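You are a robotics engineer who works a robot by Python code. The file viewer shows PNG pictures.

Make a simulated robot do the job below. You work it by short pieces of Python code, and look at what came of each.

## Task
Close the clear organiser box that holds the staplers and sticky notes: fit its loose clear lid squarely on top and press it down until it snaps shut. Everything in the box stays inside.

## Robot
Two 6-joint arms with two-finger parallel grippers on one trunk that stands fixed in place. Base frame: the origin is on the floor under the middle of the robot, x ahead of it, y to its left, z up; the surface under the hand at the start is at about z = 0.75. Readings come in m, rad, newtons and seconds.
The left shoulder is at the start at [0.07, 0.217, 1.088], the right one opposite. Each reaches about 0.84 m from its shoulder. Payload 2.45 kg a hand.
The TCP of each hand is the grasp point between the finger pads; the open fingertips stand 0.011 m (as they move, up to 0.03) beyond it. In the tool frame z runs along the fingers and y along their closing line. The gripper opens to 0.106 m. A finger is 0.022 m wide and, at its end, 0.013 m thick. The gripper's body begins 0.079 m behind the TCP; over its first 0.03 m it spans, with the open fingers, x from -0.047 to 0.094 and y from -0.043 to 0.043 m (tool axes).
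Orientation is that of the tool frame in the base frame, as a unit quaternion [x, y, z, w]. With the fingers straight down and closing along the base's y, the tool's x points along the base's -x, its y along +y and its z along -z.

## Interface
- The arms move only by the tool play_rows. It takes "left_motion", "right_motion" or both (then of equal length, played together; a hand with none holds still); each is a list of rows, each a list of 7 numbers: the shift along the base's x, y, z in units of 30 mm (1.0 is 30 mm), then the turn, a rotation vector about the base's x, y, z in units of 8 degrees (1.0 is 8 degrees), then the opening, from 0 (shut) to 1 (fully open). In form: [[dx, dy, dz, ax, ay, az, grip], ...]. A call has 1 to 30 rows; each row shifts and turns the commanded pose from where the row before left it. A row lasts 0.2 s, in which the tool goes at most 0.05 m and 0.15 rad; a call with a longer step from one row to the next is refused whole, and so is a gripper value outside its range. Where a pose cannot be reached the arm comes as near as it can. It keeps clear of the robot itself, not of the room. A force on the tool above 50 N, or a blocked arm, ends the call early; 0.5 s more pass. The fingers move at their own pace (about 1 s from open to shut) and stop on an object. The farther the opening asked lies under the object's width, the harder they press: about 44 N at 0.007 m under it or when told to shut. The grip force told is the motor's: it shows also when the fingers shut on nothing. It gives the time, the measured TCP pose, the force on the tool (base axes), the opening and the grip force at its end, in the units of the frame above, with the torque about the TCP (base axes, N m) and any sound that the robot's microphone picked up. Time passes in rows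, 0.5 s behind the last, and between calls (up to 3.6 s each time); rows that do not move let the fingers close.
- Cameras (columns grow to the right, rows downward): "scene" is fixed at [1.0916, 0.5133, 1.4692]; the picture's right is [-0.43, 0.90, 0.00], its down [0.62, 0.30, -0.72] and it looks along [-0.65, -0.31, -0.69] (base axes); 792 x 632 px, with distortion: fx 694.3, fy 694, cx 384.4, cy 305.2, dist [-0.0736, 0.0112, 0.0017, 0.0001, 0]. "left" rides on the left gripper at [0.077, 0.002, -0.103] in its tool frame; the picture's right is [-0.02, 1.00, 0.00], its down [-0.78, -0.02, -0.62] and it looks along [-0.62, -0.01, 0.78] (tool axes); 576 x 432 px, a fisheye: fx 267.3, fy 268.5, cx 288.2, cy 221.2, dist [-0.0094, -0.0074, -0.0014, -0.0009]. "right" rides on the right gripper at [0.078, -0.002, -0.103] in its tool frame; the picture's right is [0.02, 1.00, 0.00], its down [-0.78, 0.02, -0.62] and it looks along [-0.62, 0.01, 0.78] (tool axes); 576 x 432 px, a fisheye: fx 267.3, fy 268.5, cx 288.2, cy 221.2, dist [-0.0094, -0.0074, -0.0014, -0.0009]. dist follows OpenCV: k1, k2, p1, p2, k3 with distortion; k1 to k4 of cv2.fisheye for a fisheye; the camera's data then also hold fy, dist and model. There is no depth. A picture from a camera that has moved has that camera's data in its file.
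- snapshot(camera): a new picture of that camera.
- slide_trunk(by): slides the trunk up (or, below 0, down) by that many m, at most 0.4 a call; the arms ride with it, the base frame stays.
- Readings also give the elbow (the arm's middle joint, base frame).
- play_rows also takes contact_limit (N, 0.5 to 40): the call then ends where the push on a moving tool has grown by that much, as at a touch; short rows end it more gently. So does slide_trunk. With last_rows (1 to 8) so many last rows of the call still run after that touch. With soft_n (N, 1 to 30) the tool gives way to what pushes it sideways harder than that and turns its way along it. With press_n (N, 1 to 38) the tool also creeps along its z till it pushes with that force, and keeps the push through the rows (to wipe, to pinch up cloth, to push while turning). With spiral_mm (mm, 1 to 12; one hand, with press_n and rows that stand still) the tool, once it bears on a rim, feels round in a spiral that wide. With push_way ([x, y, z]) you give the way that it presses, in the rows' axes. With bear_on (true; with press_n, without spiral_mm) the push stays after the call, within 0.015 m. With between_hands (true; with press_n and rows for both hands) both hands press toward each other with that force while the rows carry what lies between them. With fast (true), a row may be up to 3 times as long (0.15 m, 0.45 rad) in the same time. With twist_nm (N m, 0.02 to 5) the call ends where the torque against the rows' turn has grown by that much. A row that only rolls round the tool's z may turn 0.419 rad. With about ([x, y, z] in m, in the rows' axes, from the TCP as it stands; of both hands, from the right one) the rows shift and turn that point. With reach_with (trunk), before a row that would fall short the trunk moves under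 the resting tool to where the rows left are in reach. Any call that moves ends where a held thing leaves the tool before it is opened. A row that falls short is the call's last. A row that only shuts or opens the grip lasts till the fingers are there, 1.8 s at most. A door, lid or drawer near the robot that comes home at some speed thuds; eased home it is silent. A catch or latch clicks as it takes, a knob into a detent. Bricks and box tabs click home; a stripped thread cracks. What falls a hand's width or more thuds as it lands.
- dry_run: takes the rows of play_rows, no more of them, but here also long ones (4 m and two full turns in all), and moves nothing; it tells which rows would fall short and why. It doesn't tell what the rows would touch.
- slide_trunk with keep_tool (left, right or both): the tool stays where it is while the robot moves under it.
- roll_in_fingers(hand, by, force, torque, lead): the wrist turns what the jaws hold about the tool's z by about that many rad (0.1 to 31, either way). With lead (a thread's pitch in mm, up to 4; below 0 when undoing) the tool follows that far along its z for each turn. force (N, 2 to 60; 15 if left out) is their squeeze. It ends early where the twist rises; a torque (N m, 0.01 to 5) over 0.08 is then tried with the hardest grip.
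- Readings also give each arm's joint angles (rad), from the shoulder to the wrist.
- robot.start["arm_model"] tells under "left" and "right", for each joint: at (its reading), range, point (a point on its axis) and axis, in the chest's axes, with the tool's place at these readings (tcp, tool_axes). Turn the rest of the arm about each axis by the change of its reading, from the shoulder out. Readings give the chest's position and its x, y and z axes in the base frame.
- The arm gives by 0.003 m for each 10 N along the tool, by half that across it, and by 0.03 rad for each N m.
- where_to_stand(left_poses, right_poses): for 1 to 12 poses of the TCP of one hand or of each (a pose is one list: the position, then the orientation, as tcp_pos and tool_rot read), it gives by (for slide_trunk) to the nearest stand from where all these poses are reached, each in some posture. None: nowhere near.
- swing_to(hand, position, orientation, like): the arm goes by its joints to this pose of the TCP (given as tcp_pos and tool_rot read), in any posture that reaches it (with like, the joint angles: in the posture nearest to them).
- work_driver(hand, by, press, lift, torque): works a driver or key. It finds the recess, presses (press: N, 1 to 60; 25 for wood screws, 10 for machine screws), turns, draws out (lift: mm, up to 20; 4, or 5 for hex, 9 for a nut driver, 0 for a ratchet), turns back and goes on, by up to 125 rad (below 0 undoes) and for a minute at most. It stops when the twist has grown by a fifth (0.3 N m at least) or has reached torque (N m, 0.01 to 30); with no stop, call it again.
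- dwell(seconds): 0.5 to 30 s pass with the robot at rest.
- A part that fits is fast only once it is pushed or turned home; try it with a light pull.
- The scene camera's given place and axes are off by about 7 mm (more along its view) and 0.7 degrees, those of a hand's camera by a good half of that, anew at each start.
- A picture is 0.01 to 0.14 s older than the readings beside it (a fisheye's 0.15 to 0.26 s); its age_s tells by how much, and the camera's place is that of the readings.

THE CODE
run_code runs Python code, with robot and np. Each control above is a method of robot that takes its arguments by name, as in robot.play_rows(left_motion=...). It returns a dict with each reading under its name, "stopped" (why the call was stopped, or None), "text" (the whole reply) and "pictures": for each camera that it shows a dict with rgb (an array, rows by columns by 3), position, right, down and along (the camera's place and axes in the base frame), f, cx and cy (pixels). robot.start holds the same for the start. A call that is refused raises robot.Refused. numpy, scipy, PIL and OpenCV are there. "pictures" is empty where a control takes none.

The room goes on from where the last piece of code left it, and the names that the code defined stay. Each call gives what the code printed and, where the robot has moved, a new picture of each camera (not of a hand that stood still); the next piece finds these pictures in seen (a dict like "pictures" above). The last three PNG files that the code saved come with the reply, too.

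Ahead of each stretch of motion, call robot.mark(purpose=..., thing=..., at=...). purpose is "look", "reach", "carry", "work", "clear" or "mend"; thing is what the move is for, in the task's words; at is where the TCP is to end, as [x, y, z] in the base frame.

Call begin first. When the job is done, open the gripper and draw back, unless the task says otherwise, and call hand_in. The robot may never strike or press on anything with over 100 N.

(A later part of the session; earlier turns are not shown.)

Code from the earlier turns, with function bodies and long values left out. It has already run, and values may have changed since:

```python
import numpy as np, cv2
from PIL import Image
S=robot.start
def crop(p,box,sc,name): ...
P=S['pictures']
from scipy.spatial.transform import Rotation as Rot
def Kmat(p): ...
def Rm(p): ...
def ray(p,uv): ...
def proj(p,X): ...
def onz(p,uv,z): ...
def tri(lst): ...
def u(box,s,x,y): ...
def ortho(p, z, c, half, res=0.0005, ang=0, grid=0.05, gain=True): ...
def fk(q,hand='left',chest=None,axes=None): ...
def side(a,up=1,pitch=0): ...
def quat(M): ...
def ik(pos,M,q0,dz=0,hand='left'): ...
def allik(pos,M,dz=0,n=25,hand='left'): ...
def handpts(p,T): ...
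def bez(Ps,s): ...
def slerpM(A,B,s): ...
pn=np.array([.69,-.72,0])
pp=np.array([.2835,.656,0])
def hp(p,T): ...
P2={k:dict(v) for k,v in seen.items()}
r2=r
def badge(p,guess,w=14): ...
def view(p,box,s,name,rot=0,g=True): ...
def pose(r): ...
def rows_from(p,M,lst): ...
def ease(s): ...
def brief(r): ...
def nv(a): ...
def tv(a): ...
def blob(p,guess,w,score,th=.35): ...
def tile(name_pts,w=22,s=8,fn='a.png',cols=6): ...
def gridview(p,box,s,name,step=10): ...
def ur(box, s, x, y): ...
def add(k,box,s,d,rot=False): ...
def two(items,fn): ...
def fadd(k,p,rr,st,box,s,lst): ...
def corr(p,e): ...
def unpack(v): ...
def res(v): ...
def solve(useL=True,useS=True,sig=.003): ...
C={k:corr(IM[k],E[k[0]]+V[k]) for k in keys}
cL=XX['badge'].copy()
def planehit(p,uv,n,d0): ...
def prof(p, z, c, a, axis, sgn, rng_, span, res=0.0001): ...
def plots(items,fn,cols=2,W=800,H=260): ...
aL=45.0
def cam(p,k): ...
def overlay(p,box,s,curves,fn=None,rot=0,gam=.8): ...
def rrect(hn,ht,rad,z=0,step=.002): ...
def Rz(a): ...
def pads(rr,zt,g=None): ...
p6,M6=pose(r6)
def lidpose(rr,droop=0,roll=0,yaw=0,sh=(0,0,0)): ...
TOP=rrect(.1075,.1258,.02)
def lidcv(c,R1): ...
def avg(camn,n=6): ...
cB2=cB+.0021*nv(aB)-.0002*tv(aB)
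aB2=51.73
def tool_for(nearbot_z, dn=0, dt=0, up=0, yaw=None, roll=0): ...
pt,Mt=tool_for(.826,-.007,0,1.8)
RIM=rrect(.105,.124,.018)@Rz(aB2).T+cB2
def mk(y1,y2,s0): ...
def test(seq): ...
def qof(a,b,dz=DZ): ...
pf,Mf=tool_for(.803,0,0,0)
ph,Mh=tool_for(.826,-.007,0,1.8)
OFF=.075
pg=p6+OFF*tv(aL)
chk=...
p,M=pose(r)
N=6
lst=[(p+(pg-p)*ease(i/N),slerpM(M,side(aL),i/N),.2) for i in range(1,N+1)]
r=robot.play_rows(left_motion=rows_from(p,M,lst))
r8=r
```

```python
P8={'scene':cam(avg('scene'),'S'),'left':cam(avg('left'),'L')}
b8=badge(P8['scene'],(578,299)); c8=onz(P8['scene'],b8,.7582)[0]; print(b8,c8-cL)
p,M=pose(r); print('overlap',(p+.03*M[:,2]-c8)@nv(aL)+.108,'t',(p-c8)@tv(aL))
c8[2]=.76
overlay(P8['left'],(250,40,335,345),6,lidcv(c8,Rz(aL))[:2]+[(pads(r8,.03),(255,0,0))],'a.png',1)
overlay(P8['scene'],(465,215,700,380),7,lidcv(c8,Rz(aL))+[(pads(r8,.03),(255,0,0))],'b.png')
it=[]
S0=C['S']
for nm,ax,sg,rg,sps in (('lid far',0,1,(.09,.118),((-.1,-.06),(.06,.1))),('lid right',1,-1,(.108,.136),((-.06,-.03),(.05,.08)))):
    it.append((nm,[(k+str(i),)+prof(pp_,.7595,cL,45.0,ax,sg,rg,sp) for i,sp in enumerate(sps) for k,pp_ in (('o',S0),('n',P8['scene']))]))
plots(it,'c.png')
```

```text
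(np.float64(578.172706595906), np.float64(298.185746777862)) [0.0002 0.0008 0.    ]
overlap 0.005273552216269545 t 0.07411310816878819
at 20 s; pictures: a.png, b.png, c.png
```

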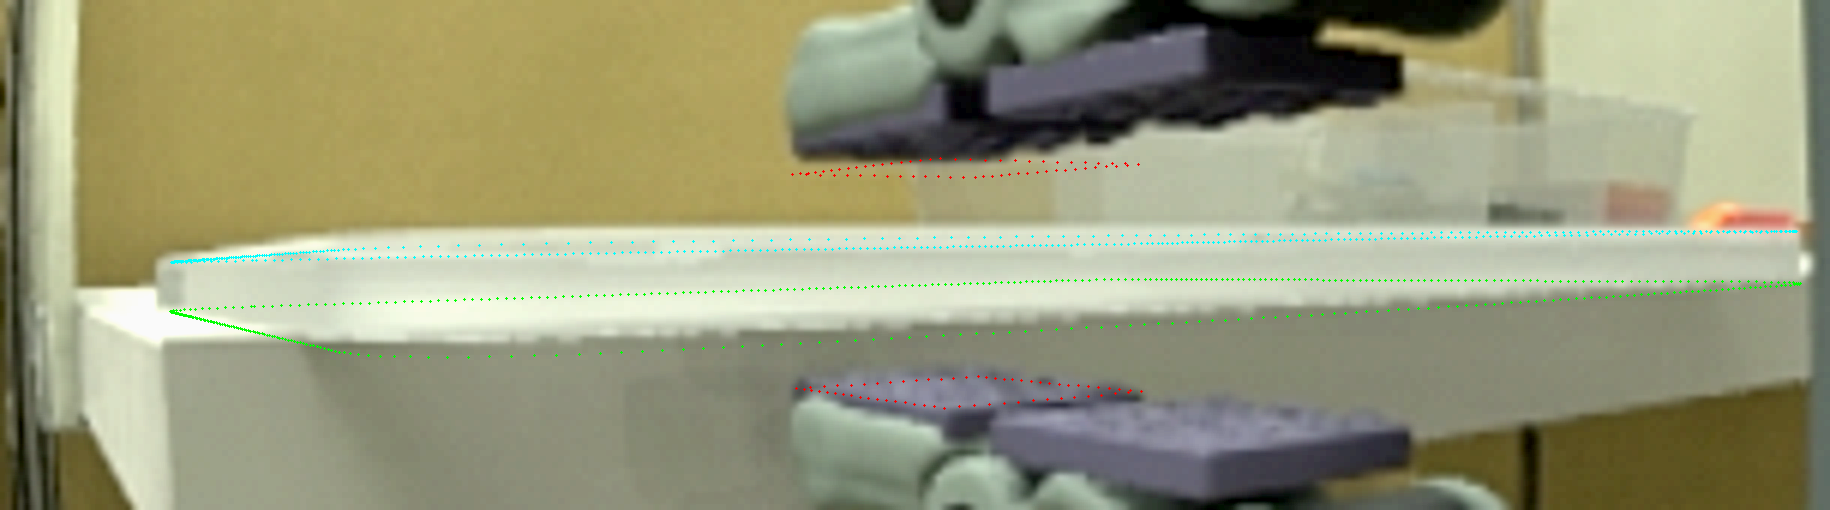

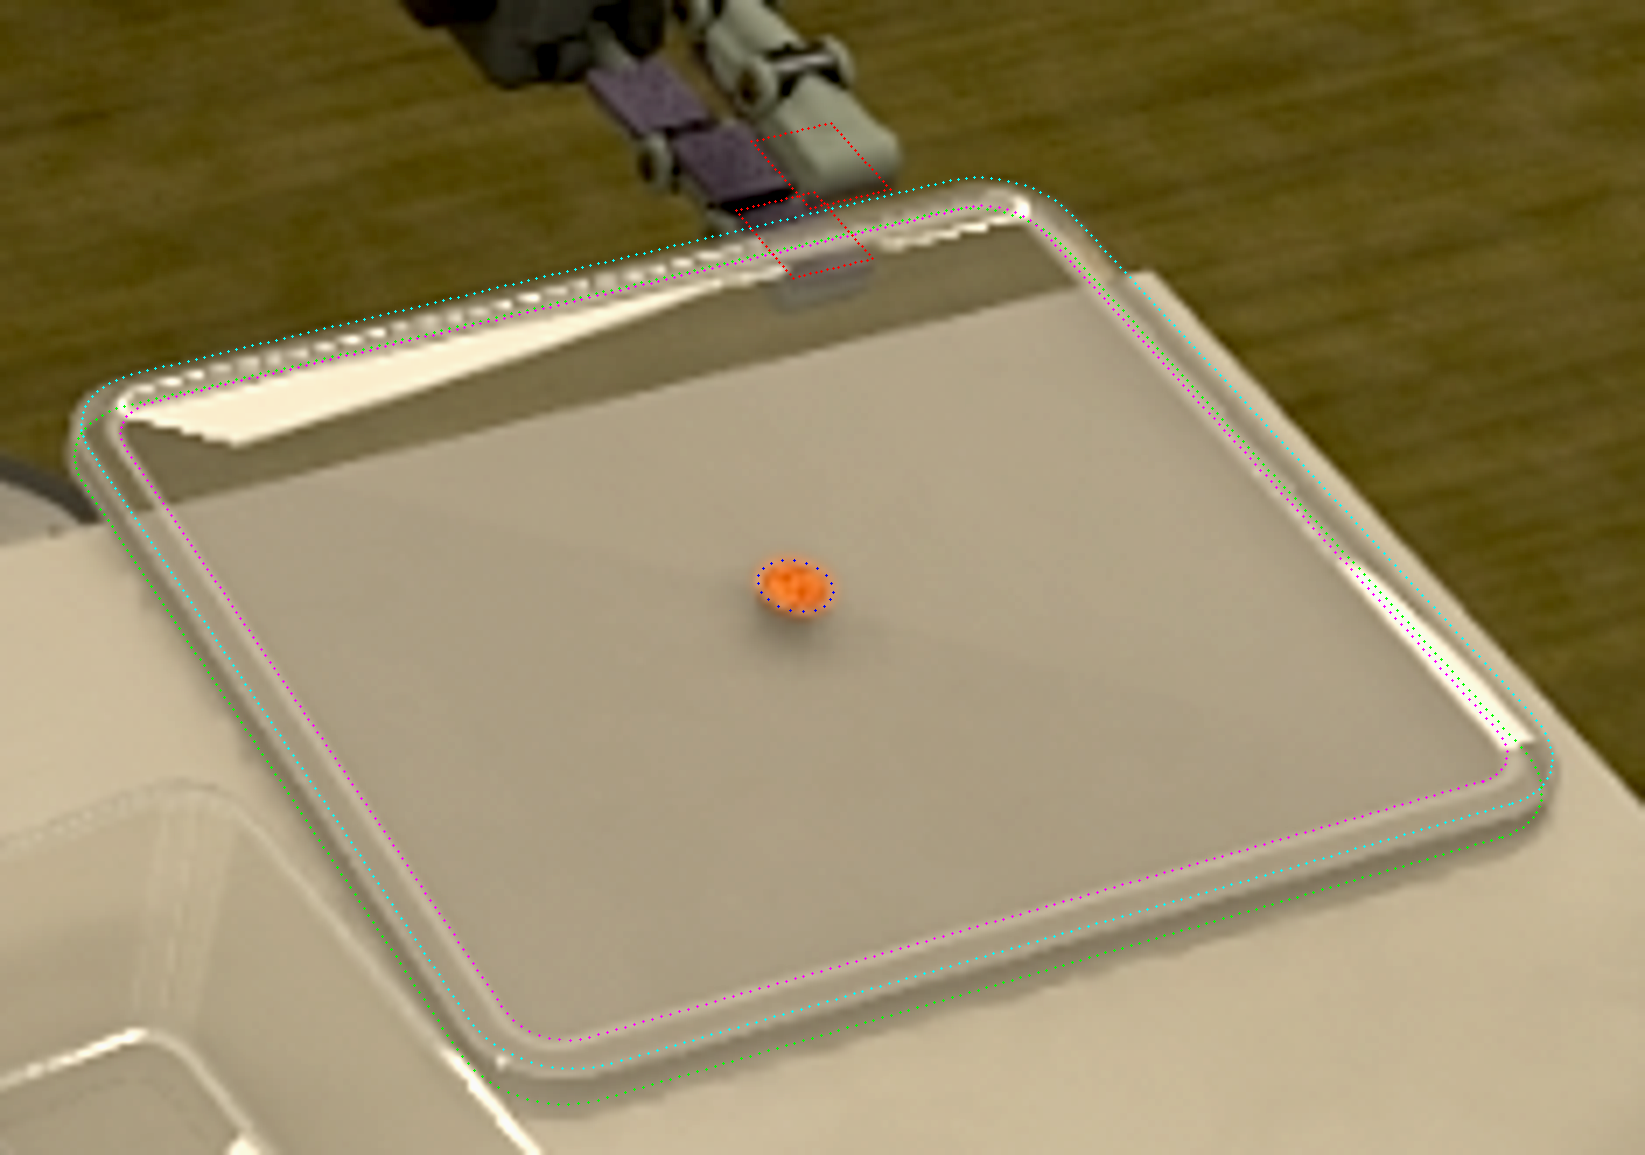

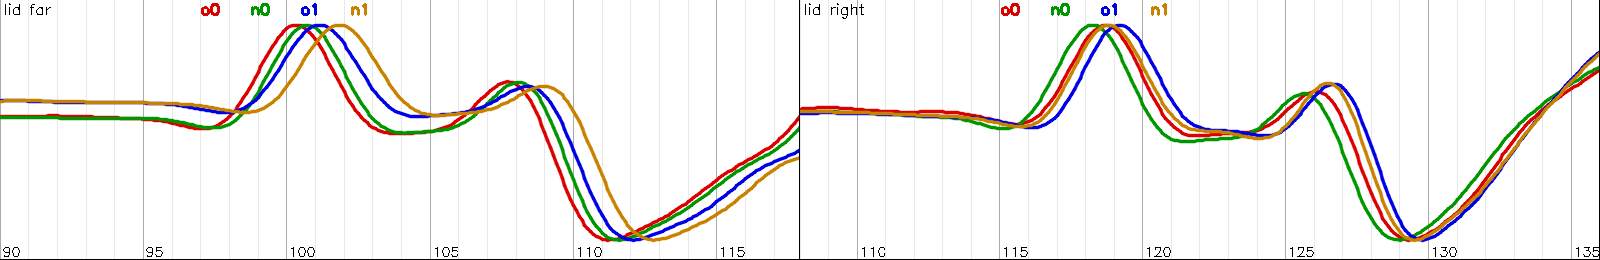

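```python
aL=44.65
dn=(.0024*nv(aL)+[0,0,-.0006])/.03
r=robot.play_rows(left_motion=[[float(dn[0]),float(dn[1]),float(dn[2]),0,0,-.35/8,.2],[0,0,0,0,0,0,.2],[0,0,0,0,0,0,0]]); brief(r); r9=r
P9={'scene':cam(avg('scene'),'S'),'left':cam(avg('left'),'L')}
b9=badge(P9['scene'],(578,299)); c9=onz(P9['scene'],b9,.7582)[0]; print(b9,c9-c8)
p9,M9=pose(r); ov=(p9+.03*M9[:,2]-c9)@nv(aL)+.108; print('overlap',ov,'t',(p9-c9)@tv(aL))
c9[2]=.76; Lp=M9.T@(c9-p9); LR=M9.T@Rz(aL); print(Lp)
if ov>.0058 and r['left_grip_width']>.008:
    robot.mark(purpose='carry',thing='clear lid',at=[0.464,0.311,0.807])
    N=5; lst=[(p9+[0,0,.04*ease(i/N)],M9,0) for i in range(1,N+1)]
    r=robot.play_rows(left_motion=rows_from(p9,M9,lst)); brief(r); r10=r
```

```text
{'stopped': None, 'clock': 21.1, 'left_tcp_pos': [0.1459, 0.4081, 0.7542], 'left_tool_rot': [0.275, 0.651, 0.653, 0.273], 'left_wrist_force': [1.3, 0.9, -0.2], 'left_mean force': [-0.13, -0.01, 0.13], 'left_torque': [0.02, -0.02, -0.03], 'left_grip_width': 0.0094, 'left_grasp_force': 44.0, 'left_joint angles': [-0.579, 0.072, 0.0, 0.846, -2.3, -1.349, 1.412], "left joints allow a turn about the tool's z of": [4.363, -1.571]}
>> left joints allow a turn about the tool's z of: [4.363, -1.571]
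(np.float64(578.3212827106338), np.float64(298.03494176372715)) [-0.0004  0.0001 -0.0018]
overlap 0.008216706909469795 t 0.0737158245635765
[-0.0732  0.0059  0.1301]
{'stopped': None, 'clock': 22.9, 'left_tcp_pos': [0.1452, 0.407, 0.7955], 'left_tool_rot': [0.275, 0.652, 0.652, 0.273], 'left_wrist_force': [0.4, -0.4, -0.9], 'left_torque': [-0.01, 0.09, -0.01], 'left_grip_width': 0.0088, 'left_grasp_force': 43.6, 'left_joint angles': [-0.761, 0.086, 0.0, 1.171, -2.25, -1.257, 1.295], "left joints allow a turn about the tool's z of": [4.189, -1.571]}
>> left joints allow a turn about the tool's z of: [4.189, -1.571]
at 23 s; pictures: scene, left
```

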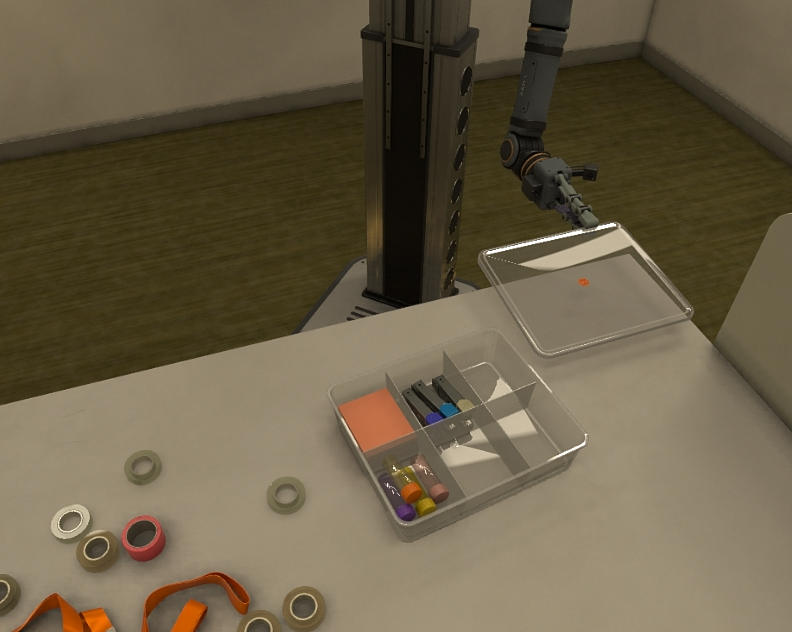

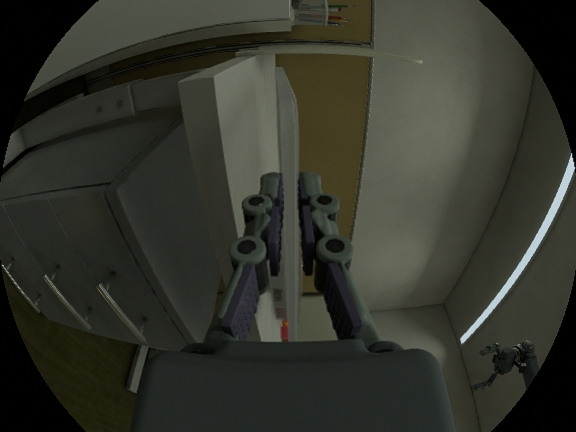

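```python
P10={'scene':cam(avg('scene'),'S'),'left':cam(avg('left'),'L')}
PIV=np.array([-.105,.074,-.005])
def lidpose(rr,droop=0,roll=0,yaw=0,sh=(0,0,0)):
    p,M=pose(rr); R0=M@LR; c=p+M@Lp; piv=c+R0@PIV
    R1=R0@Rot.from_euler('xyz',[roll,droop,yaw],degrees=True).as_matrix()
    return piv+R0@np.array(sh)-R1@PIV,R1
b10=badge(P10['scene'],(583,282)); print(b10)
for dr,ro in ((0,0),(2,0),(2,1),(2,2),(3,1)):
    c,R1=lidpose(r10,dr,ro); print(dr,ro,proj(P10['scene'],c+R1@[0,0,-.0018]))
bx=(260,55,315,345)
a=overlay(P9['left'],bx,6,lidcv(*lidpose(r9))[:2],None,1); a2=overlay(P9['left'],bx,6,[],None,1)
b=overlay(P10['left'],bx,6,lidcv(*lidpose(r10,2,1))[:2],None,1); b2=overlay(P10['left'],bx,6,[],None,1)
Image.fromarray(np.vstack([a,a2,b2,b])).save('a.png')
overlay(P10['scene'],(465,205,705,370),7,lidcv(*lidpose(r10,2,1)),'b.png')
```

```text
(np.float64(583.1430056430056), np.float64(281.5696465696466))
0 0 [[583.0837 277.0655]]
2 0 [[582.6051 278.9568]]
2 1 [[582.3888 279.6003]]
2 2 [[582.1861 280.2397]]
3 1 [[582.126  280.5098]]
at 23 s; pictures: a.png, b.png
```

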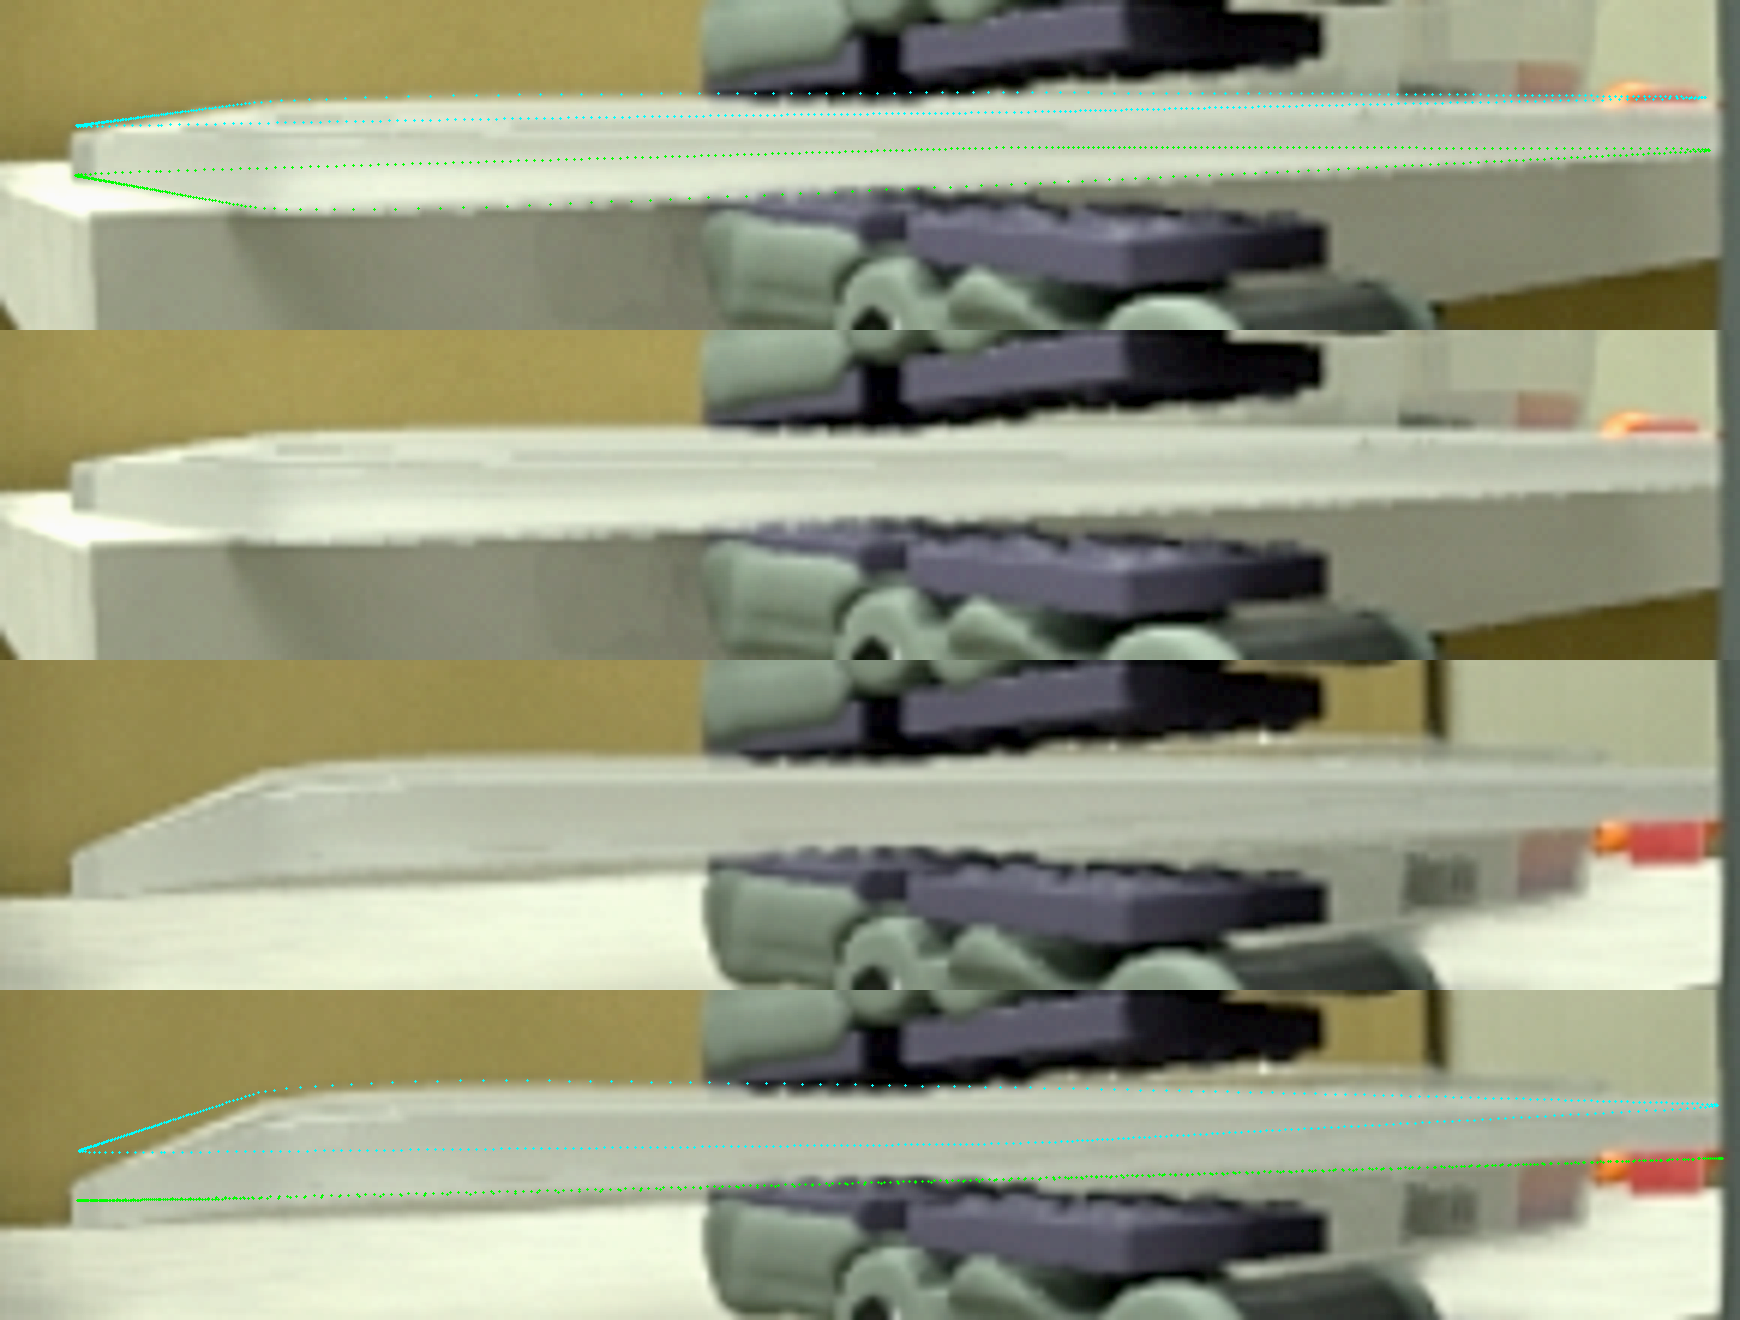

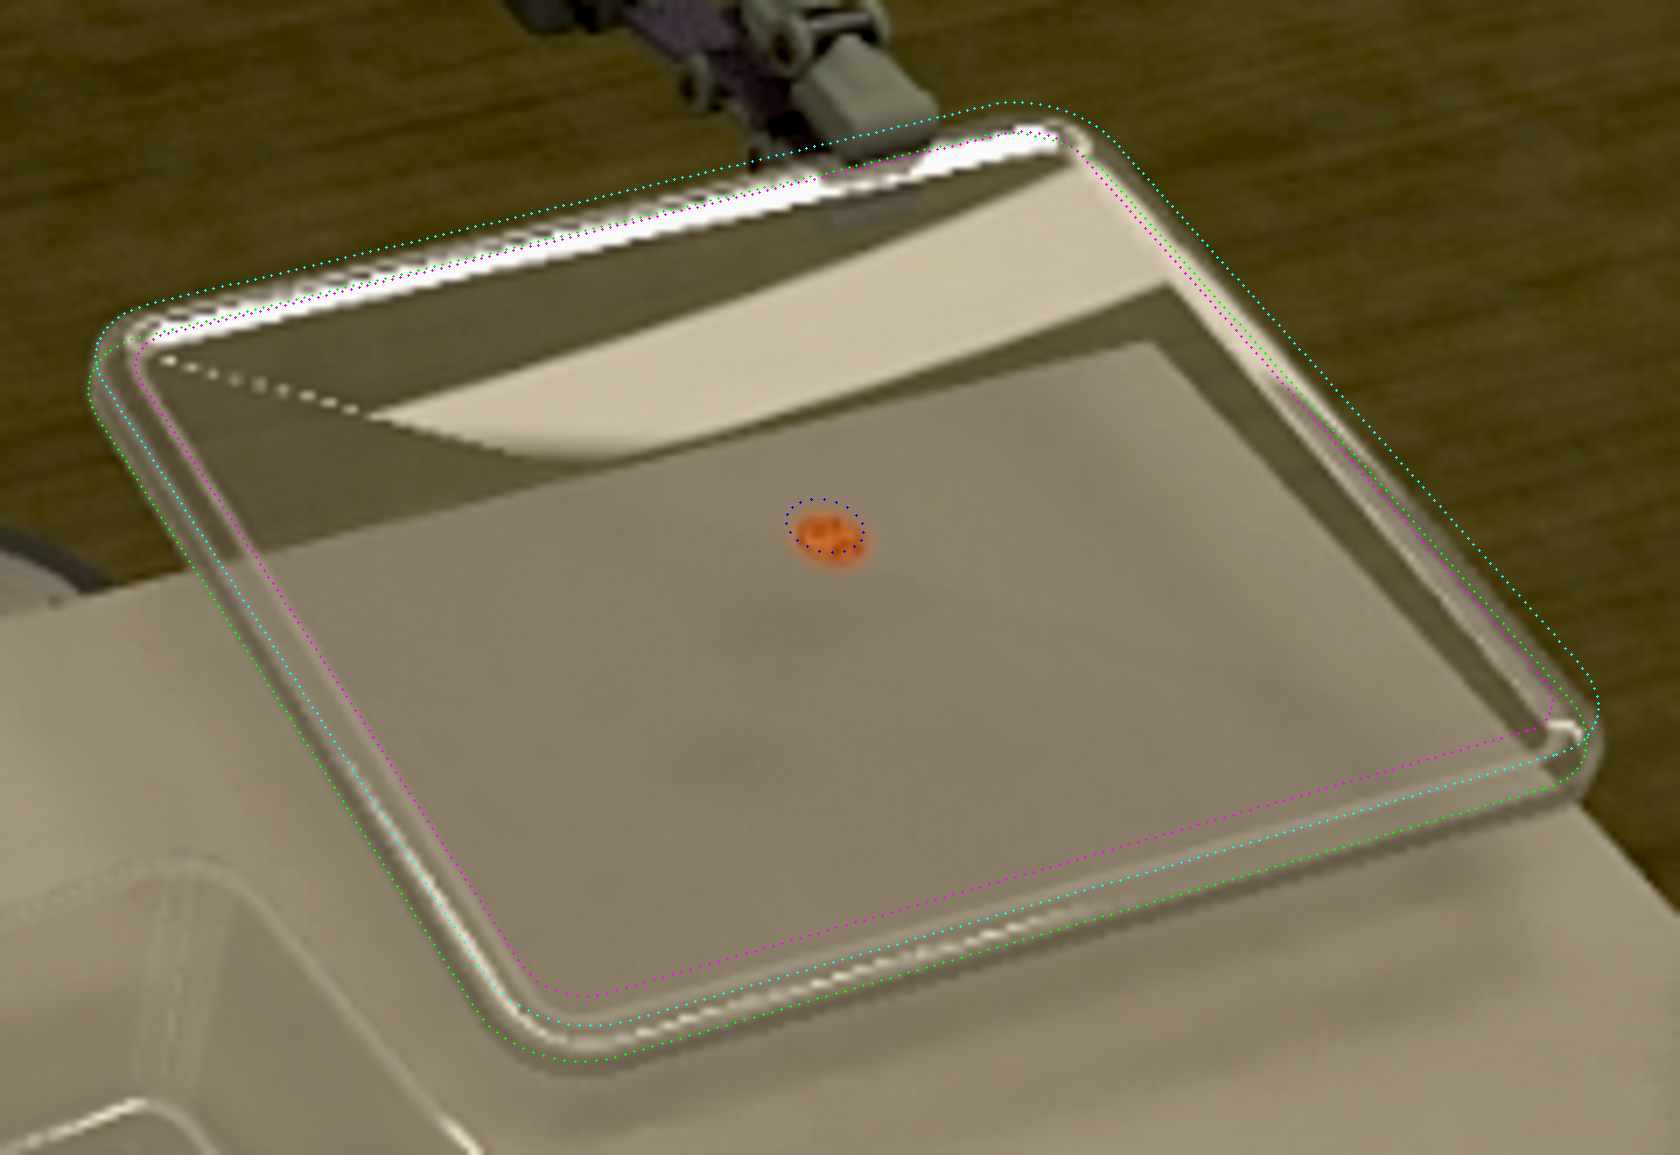

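```python
def boxpts(rr,x,y,z):
    p,M=pose(rr); o=[]
    for t in np.linspace(0,1,25):
        for a in (0,1):
            for b in (0,1):
                o+=[[x[0]+(x[1]-x[0])*t,y[a],z[b]],[x[a],y[0]+(y[1]-y[0])*t,z[b]],[x[a],y[b],z[0]+(z[1]-z[0])*t]]
    return p+np.array(o)@M.T
a=overlay(P10['scene'],(490,115,620,245),7,[(boxpts(r10,(-.03,.03),(-.04,.04),(-.079,-.14)),(255,0,0))],None,gam=.5)
b=overlay(cam(P2['scene'],'S'),(470,15,600,145),7,[(boxpts(r2,(-.03,.03),(-.04,.04),(-.079,-.14)),(255,0,0))],None,gam=.5)
Image.fromarray(np.hstack([a,b])).save('a.png')
overlay(C['S'] | {'rgb':P['scene']['rgb']},(500,30,660,230),5,[(boxpts(S,(-.03,.03),(-.04,.04),(-.079,-.14)),(255,0,0))],'b.png',gam=.5)
```

```text
at 23 s; pictures: a.png, b.png
```

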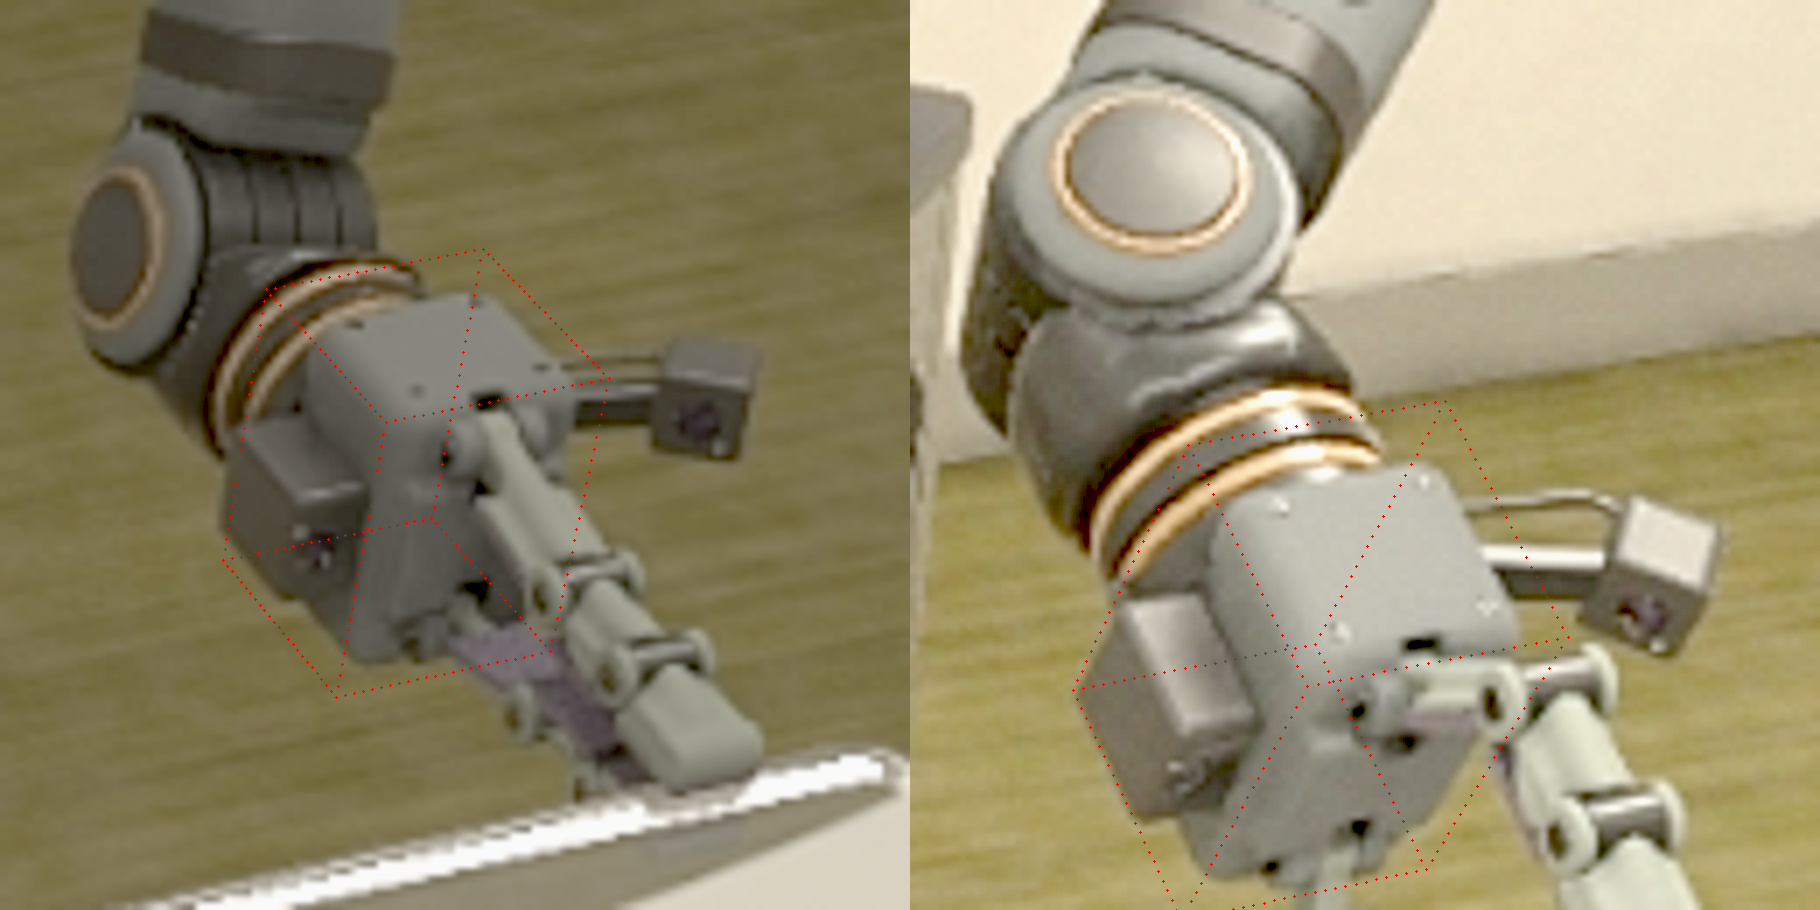

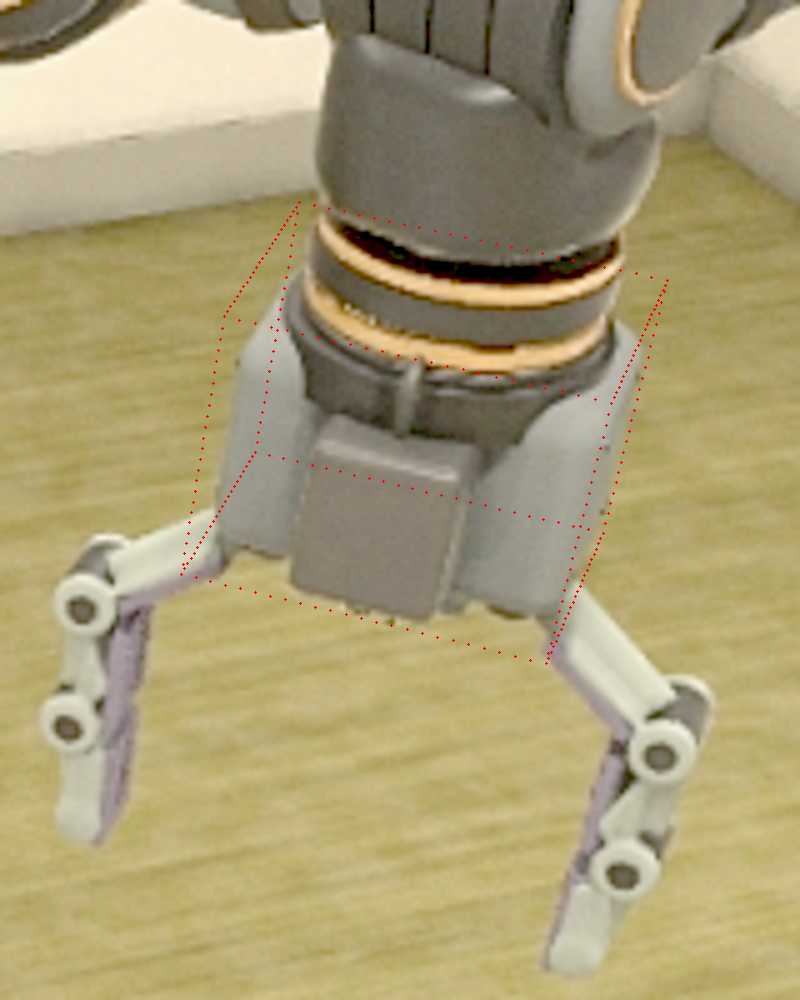

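```python
DROOP=3.6; ROLL=.25
def tool_for(nearbot_z,dn=0,dt=0,up=0,dyaw=0,roll=0):
    R1=Rz(aB2+dyaw)@Rot.from_euler('xyz',[roll,-up,0],degrees=True).as_matrix()
    nb=cB2+(dn-.108)*nv(aB2)+dt*tv(aB2); nb[2]=nearbot_z
    piv=nb+R1@np.array([.003,PIV[1],.0047])
    R0=R1@Rot.from_euler('xyz',[ROLL,DROOP,0],degrees=True).as_matrix().T
    c=piv-R0@PIV; M=R0@LR.T
    return c-M@Lp,M
pt,Mt=tool_for(.827,-.008,0,.9); print(pt,Mt[:,2])
p,M=pose(r); N=20; lst=[]
for i in range(1,N+1):
    s=ease(i/N); w=np.clip((s-.3)/.65,0,1); w=3*w*w-2*w**3
    Mi=side(aL+(aB2-aL)*w,1,-4.5*min(1,s/.3))@slerpM(side(aL).T@M,side(aB2,1,-4.5).T@Mt,s)
    lst.append((bez([p,p+[0.005,-.005,.075],[.27,.375,.875],[pt[0]-.03,pt[1]+.015,.865],pt],s),Mi,0))
rows=rows_from(p,M,lst); d=robot.dry_run(left_motion=rows); print(d['text'])
for a,b,_ in lst:
    c,R1=lidpose({'left_tcp_pos':a,'left_tool_rot':quat(b)},DROOP,ROLL); l=(RIM-c)@R1; under=(np.abs(l[:,0])<.118)&(np.abs(l[:,1])<.136)
    print(a.round(3),'clear',(-l[under,2].max()-.0097).round(4) if under.any() else None,'tip n',((a+.03*b[:,2]-cB2)@nv(aB2)).round(4),'panel',((TOP@R1.T+c-pp)@pn).min().round(3),qof(a,b)[0][:2].round(3))
if 'every row' in d['text']:
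    robot.mark(purpose='carry',thing='clear lid',at=[float(v) for v in tool_for(.803)[0]])
    r=robot.play_rows(left_motion=rows); brief(r); r11=r
```

```text
[0.4621 0.3056 0.829 ] [0.6204 0.7802 0.08  ]
every row is in reach
[0.146 0.406 0.802] clear None tip n -0.2245 panel 0.03 [-0.777  0.086]
[0.148 0.406 0.81 ] clear None tip n -0.2239 panel 0.032 [-0.798  0.087]
[0.153 0.404 0.82 ] clear None tip n -0.2223 panel 0.036 [-0.817  0.086]
[0.16  0.402 0.829] clear None tip n -0.2195 panel 0.043 [-0.83   0.084]
[0.172 0.398 0.839] clear 0.0228 tip n -0.2151 panel 0.053 [-0.833  0.078]
[0.187 0.394 0.847] clear 0.0348 tip n -0.209 panel 0.067 [-0.822  0.069]
[0.206 0.389 0.853] clear 0.0438 tip n -0.2012 panel 0.084 [-0.797  0.056]
[0.23  0.382 0.859] clear 0.0488 tip n -0.192 panel 0.104 [-0.765  0.037]
[0.256 0.374 0.862] clear 0.052 tip n -0.1816 panel 0.126 [-0.715  0.011]
[0.285 0.366 0.864] clear 0.0535 tip n -0.1705 panel 0.149 [-0.648 -0.019]
[0.314 0.357 0.863] clear 0.0533 tip n -0.1593 panel 0.172 [-0.569 -0.05 ]
[0.343 0.348 0.862] clear 0.0516 tip n -0.1484 panel 0.194 [-0.483 -0.079]
[0.37  0.339 0.859] clear 0.0487 tip n -0.1384 panel 0.216 [-0.393 -0.104]
[0.395 0.331 0.855] clear 0.0448 tip n -0.1296 panel 0.235 [-0.305 -0.122]
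[0.416 0.324 0.851] clear 0.0402 tip n -0.1224 panel 0.252 [-0.223 -0.135]
[0.432 0.318 0.846] clear 0.0352 tip n -0.1168 panel 0.266 [-0.15  -0.143]
[0.445 0.313 0.841] clear 0.0301 tip n -0.1127 panel 0.277 [-0.089 -0.148]
[0.454 0.309 0.836] clear 0.0254 tip n -0.1101 panel 0.285 [-0.04 -0.15]
[0.459 0.307 0.832] clear 0.0213 tip n -0.1086 panel 0.291 [-0.004 -0.151]
[0.462 0.306 0.829] clear 0.0182 tip n -0.1078 panel 0.294 [ 0.021 -0.151]
{'stopped': None, 'clock': 27.4, 'left_tcp_pos': [0.4629, 0.3053, 0.8289], 'left_tool_rot': [0.22, 0.641, 0.694, 0.244], 'left_wrist_force': [0.2, 0.0, -0.9], 'left_torque': [-0.05, 0.11, 0.02], 'left_grip_width': 0.0088, 'left_grasp_force': 44.1, 'left_joint angles': [0.014, -0.152, 0.0, 0.834, -2.204, -1.234, 0.819], "left joints allow a turn about the tool's z of": [3.665, -2.094]}
>> left joints allow a turn about the tool's z of: [3.665, -2.094]
at 27 s; pictures: scene, left
```

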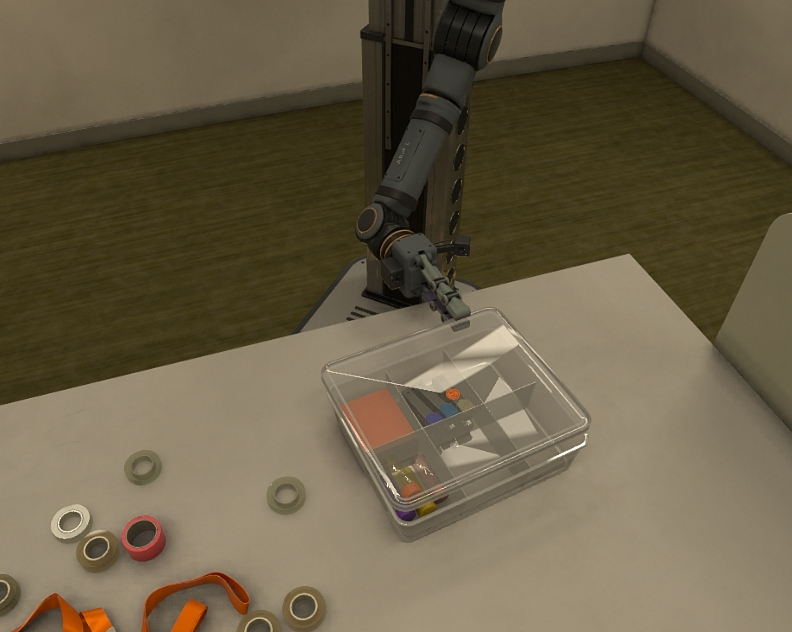

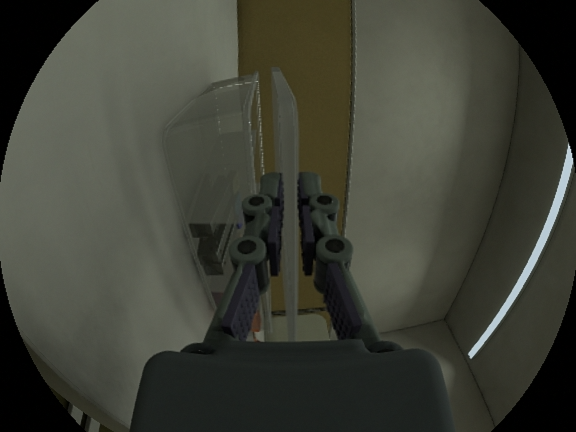

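```python
P11={'scene':cam(avg('scene'),'S'),'left':cam(avg('left'),'L')}
def boxcv(c=None,a=None):
    c=cB2 if c is None else c; a=aB2 if a is None else a
    return [(rrect(.105,.124,.018,-.002)@Rz(a).T+c,(255,0,0))]
bx=(155,55,315,345)
overlay(P11['left'],bx,6,lidcv(*lidpose(r,DROOP,ROLL))[:2]+boxcv(),'a.png',1)
overlay(P11['left'],bx,6,[],'b.png',1)
overlay(P11['scene'],(310,290,605,550),6,lidcv(*lidpose(r,DROOP,ROLL))+boxcv(),'c.png')
```

```text
at 27 s; pictures: a.png, b.png, c.png
```

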